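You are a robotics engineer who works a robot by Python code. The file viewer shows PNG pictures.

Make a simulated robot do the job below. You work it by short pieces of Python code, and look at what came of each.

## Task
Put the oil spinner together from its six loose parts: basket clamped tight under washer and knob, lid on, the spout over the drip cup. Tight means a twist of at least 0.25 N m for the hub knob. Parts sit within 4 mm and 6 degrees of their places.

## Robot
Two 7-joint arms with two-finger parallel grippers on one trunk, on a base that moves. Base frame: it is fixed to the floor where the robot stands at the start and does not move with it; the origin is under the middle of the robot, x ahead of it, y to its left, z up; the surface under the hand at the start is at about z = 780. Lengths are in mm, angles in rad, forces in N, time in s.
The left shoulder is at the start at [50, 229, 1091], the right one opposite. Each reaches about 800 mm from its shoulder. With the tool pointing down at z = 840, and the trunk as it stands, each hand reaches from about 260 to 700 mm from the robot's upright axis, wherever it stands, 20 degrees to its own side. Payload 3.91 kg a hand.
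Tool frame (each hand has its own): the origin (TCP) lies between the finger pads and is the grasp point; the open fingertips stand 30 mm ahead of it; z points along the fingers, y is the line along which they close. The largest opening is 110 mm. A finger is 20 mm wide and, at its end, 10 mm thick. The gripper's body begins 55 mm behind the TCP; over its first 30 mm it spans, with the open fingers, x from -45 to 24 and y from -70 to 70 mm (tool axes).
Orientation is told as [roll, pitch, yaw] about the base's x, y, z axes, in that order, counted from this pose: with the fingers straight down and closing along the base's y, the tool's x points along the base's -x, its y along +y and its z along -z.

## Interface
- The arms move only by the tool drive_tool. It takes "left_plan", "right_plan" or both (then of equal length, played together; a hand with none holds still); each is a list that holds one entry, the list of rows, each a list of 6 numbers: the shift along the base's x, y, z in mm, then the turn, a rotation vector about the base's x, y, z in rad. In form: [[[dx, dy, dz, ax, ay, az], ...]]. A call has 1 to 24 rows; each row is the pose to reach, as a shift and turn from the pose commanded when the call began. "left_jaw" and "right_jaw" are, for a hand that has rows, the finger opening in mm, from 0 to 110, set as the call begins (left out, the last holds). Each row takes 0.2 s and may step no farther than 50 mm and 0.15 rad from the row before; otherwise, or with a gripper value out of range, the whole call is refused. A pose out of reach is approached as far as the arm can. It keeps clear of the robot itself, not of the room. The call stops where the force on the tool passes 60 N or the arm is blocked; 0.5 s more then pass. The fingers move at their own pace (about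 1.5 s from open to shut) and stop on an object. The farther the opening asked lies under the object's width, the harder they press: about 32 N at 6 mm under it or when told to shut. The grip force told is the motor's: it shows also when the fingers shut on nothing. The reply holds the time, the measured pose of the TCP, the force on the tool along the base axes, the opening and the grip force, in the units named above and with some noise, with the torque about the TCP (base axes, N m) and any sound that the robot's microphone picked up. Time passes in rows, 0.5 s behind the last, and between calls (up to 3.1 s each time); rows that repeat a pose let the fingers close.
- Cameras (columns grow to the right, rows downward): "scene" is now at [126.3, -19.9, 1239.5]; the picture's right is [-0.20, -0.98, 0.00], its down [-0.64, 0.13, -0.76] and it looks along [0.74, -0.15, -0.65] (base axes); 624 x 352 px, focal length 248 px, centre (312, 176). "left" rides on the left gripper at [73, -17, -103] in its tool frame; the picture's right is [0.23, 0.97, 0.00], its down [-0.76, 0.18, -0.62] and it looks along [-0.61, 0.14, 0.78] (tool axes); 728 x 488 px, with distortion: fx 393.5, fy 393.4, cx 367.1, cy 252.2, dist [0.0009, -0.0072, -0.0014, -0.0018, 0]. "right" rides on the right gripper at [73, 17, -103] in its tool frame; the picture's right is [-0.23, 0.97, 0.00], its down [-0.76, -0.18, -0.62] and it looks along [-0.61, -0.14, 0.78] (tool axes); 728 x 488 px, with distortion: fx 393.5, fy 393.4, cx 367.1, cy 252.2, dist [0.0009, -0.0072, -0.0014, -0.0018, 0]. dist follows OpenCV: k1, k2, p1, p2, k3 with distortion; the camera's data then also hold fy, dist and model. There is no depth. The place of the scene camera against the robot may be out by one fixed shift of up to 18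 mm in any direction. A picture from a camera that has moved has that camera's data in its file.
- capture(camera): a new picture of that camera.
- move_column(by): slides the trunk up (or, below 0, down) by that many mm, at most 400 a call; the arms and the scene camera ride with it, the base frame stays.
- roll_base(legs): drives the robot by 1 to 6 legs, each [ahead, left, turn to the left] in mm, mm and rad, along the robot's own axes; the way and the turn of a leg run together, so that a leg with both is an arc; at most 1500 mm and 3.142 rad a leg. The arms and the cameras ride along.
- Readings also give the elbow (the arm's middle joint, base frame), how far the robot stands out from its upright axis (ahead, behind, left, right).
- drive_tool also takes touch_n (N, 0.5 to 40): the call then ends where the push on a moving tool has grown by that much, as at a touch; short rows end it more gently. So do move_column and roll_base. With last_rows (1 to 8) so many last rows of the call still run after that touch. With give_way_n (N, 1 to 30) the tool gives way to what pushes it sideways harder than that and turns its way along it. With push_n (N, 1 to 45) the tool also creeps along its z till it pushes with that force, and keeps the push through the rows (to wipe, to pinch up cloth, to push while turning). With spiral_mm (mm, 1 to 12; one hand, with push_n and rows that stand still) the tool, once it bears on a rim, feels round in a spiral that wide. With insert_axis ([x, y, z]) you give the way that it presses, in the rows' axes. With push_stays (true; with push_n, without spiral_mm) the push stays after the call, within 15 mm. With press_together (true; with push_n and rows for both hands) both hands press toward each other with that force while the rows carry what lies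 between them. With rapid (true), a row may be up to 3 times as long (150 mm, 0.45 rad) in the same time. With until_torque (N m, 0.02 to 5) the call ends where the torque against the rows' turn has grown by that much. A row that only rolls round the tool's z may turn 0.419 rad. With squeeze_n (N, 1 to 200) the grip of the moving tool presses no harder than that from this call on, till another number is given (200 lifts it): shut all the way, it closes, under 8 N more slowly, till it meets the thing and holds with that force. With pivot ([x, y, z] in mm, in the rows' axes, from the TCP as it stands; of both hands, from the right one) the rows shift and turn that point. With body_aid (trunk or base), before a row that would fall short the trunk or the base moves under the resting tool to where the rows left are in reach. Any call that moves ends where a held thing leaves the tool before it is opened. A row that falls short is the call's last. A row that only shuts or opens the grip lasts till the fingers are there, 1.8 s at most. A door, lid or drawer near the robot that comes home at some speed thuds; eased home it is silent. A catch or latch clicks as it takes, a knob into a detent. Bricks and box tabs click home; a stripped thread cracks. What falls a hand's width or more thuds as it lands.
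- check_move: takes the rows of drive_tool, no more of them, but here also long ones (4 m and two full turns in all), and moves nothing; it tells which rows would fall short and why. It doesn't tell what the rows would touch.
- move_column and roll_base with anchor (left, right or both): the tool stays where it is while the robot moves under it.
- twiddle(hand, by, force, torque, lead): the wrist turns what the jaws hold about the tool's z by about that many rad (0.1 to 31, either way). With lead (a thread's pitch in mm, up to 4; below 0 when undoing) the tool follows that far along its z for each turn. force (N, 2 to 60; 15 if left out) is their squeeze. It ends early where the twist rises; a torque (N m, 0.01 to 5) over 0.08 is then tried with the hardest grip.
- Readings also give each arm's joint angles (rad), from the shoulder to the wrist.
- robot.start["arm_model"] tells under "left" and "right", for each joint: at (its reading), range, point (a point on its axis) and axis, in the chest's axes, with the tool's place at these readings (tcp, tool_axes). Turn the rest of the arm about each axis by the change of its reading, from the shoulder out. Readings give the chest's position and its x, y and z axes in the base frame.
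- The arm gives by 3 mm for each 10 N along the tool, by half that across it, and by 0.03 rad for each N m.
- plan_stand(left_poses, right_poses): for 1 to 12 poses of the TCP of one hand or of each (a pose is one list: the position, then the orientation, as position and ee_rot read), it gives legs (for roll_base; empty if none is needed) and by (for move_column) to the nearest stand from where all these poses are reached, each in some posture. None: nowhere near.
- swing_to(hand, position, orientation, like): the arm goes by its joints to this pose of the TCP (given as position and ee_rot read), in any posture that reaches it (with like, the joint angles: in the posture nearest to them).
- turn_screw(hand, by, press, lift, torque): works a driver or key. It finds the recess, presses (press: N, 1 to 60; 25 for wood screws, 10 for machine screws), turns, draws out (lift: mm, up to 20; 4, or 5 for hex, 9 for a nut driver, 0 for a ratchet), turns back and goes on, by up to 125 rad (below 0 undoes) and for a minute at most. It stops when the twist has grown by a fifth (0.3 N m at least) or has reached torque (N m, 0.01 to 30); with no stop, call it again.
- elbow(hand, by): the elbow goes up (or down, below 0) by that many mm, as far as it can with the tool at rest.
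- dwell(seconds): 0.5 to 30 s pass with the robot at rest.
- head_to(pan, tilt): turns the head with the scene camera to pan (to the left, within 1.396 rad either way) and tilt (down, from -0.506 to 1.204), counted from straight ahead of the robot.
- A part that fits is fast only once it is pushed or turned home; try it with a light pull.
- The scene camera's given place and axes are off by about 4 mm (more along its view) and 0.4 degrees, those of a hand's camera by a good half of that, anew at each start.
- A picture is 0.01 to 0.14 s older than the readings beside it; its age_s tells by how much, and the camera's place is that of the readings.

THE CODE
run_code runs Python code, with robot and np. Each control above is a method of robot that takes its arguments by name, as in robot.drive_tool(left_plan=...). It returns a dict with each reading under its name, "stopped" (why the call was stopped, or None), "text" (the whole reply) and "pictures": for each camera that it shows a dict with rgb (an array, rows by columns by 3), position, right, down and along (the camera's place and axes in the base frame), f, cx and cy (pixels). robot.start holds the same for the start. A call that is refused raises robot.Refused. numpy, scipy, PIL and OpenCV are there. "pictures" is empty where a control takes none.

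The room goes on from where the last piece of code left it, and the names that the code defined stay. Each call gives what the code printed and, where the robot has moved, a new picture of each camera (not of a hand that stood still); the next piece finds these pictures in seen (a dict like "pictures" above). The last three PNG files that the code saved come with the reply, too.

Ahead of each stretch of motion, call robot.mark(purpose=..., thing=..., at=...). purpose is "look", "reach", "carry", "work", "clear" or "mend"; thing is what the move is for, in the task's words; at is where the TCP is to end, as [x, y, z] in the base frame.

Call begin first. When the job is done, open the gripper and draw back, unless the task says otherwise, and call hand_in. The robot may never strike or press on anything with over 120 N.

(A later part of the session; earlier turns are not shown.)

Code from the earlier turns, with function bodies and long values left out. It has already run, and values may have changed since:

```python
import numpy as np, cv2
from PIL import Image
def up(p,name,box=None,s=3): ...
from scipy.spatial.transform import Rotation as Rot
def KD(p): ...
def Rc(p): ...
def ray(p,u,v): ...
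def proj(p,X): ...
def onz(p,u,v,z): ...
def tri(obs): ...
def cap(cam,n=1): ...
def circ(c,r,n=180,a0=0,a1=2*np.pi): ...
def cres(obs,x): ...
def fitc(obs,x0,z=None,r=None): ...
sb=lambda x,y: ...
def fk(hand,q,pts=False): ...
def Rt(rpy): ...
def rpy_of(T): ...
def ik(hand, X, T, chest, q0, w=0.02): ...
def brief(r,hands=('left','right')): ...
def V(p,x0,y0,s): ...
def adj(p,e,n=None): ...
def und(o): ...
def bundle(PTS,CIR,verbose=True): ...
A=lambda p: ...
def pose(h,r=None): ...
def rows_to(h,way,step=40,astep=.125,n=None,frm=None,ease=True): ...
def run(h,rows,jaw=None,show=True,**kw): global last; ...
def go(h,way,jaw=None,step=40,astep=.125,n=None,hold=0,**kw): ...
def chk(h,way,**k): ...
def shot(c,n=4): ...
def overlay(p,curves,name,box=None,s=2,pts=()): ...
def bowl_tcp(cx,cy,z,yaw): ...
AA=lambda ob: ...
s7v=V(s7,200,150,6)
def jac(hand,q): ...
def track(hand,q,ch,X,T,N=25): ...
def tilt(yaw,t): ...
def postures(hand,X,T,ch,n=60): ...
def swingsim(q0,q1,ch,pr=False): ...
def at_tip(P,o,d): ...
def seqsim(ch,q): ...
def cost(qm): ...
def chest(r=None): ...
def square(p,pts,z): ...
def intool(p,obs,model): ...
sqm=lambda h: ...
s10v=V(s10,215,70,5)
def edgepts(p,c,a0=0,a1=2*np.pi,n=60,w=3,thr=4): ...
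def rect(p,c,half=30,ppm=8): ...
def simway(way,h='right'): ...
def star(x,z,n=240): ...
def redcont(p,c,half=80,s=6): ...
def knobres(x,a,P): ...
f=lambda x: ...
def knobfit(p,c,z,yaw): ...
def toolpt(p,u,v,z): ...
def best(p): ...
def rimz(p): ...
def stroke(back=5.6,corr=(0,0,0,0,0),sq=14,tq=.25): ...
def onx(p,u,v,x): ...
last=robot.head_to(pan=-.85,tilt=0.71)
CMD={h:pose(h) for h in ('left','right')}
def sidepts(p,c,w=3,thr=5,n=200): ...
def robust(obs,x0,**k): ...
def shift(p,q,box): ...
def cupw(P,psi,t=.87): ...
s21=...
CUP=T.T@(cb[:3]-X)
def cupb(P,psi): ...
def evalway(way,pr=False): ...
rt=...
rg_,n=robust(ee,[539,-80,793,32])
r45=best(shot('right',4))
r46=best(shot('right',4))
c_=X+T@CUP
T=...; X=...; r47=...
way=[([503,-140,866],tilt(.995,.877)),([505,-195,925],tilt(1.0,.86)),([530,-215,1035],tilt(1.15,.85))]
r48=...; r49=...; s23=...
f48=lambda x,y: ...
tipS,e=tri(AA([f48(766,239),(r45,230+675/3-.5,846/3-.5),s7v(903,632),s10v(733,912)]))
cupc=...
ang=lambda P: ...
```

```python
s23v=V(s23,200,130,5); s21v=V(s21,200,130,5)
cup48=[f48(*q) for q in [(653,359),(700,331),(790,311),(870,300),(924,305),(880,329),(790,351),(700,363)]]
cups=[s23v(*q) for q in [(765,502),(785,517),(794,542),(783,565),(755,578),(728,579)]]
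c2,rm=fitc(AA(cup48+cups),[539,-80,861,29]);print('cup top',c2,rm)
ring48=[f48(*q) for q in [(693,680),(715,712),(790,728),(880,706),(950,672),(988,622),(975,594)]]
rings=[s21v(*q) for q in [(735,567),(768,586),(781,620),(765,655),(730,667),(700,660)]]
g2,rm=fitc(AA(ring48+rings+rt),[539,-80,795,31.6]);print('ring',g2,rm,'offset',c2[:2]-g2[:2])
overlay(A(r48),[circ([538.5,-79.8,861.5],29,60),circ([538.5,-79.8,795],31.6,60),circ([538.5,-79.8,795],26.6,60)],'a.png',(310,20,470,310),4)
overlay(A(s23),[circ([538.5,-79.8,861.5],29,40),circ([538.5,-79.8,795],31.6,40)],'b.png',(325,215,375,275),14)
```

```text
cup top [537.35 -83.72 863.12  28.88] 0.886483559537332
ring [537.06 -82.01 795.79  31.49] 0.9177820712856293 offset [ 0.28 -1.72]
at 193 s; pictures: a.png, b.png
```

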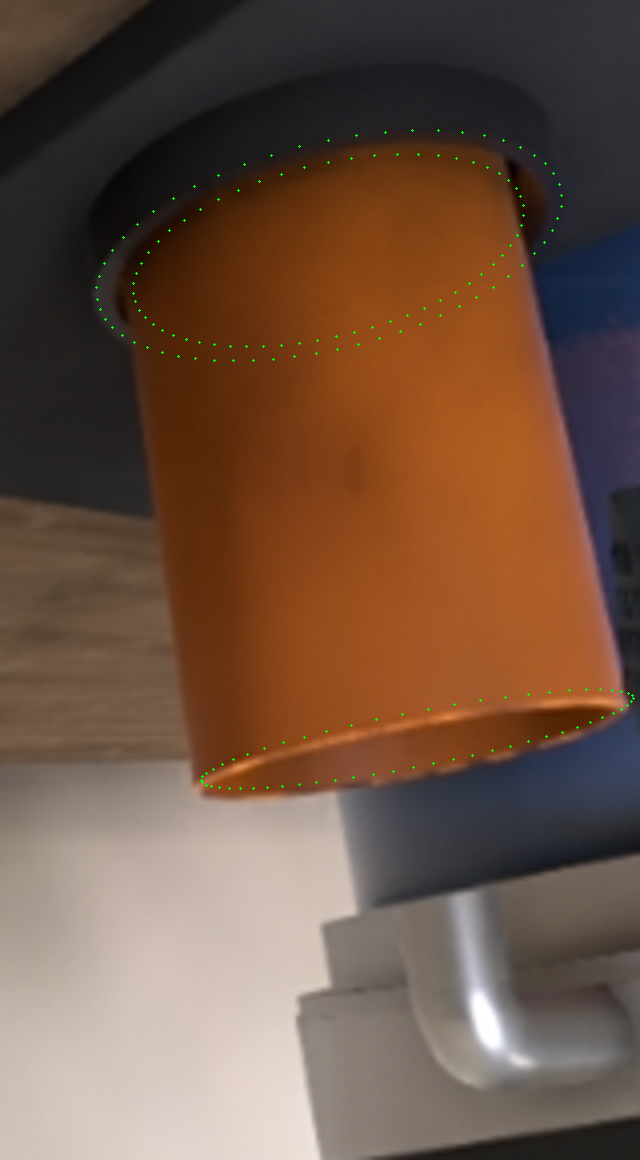

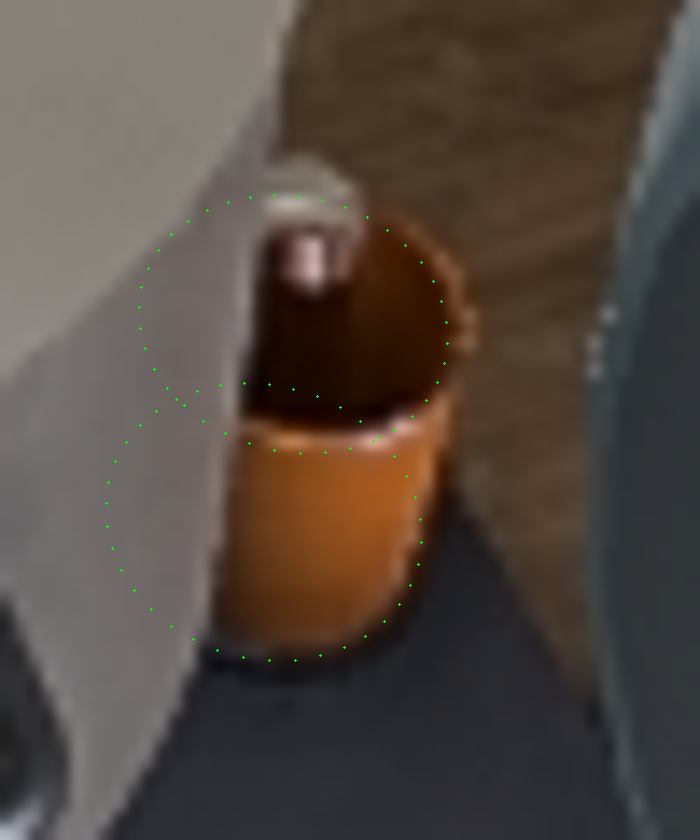

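Request:
hand_in()

```text
Handed in.
```

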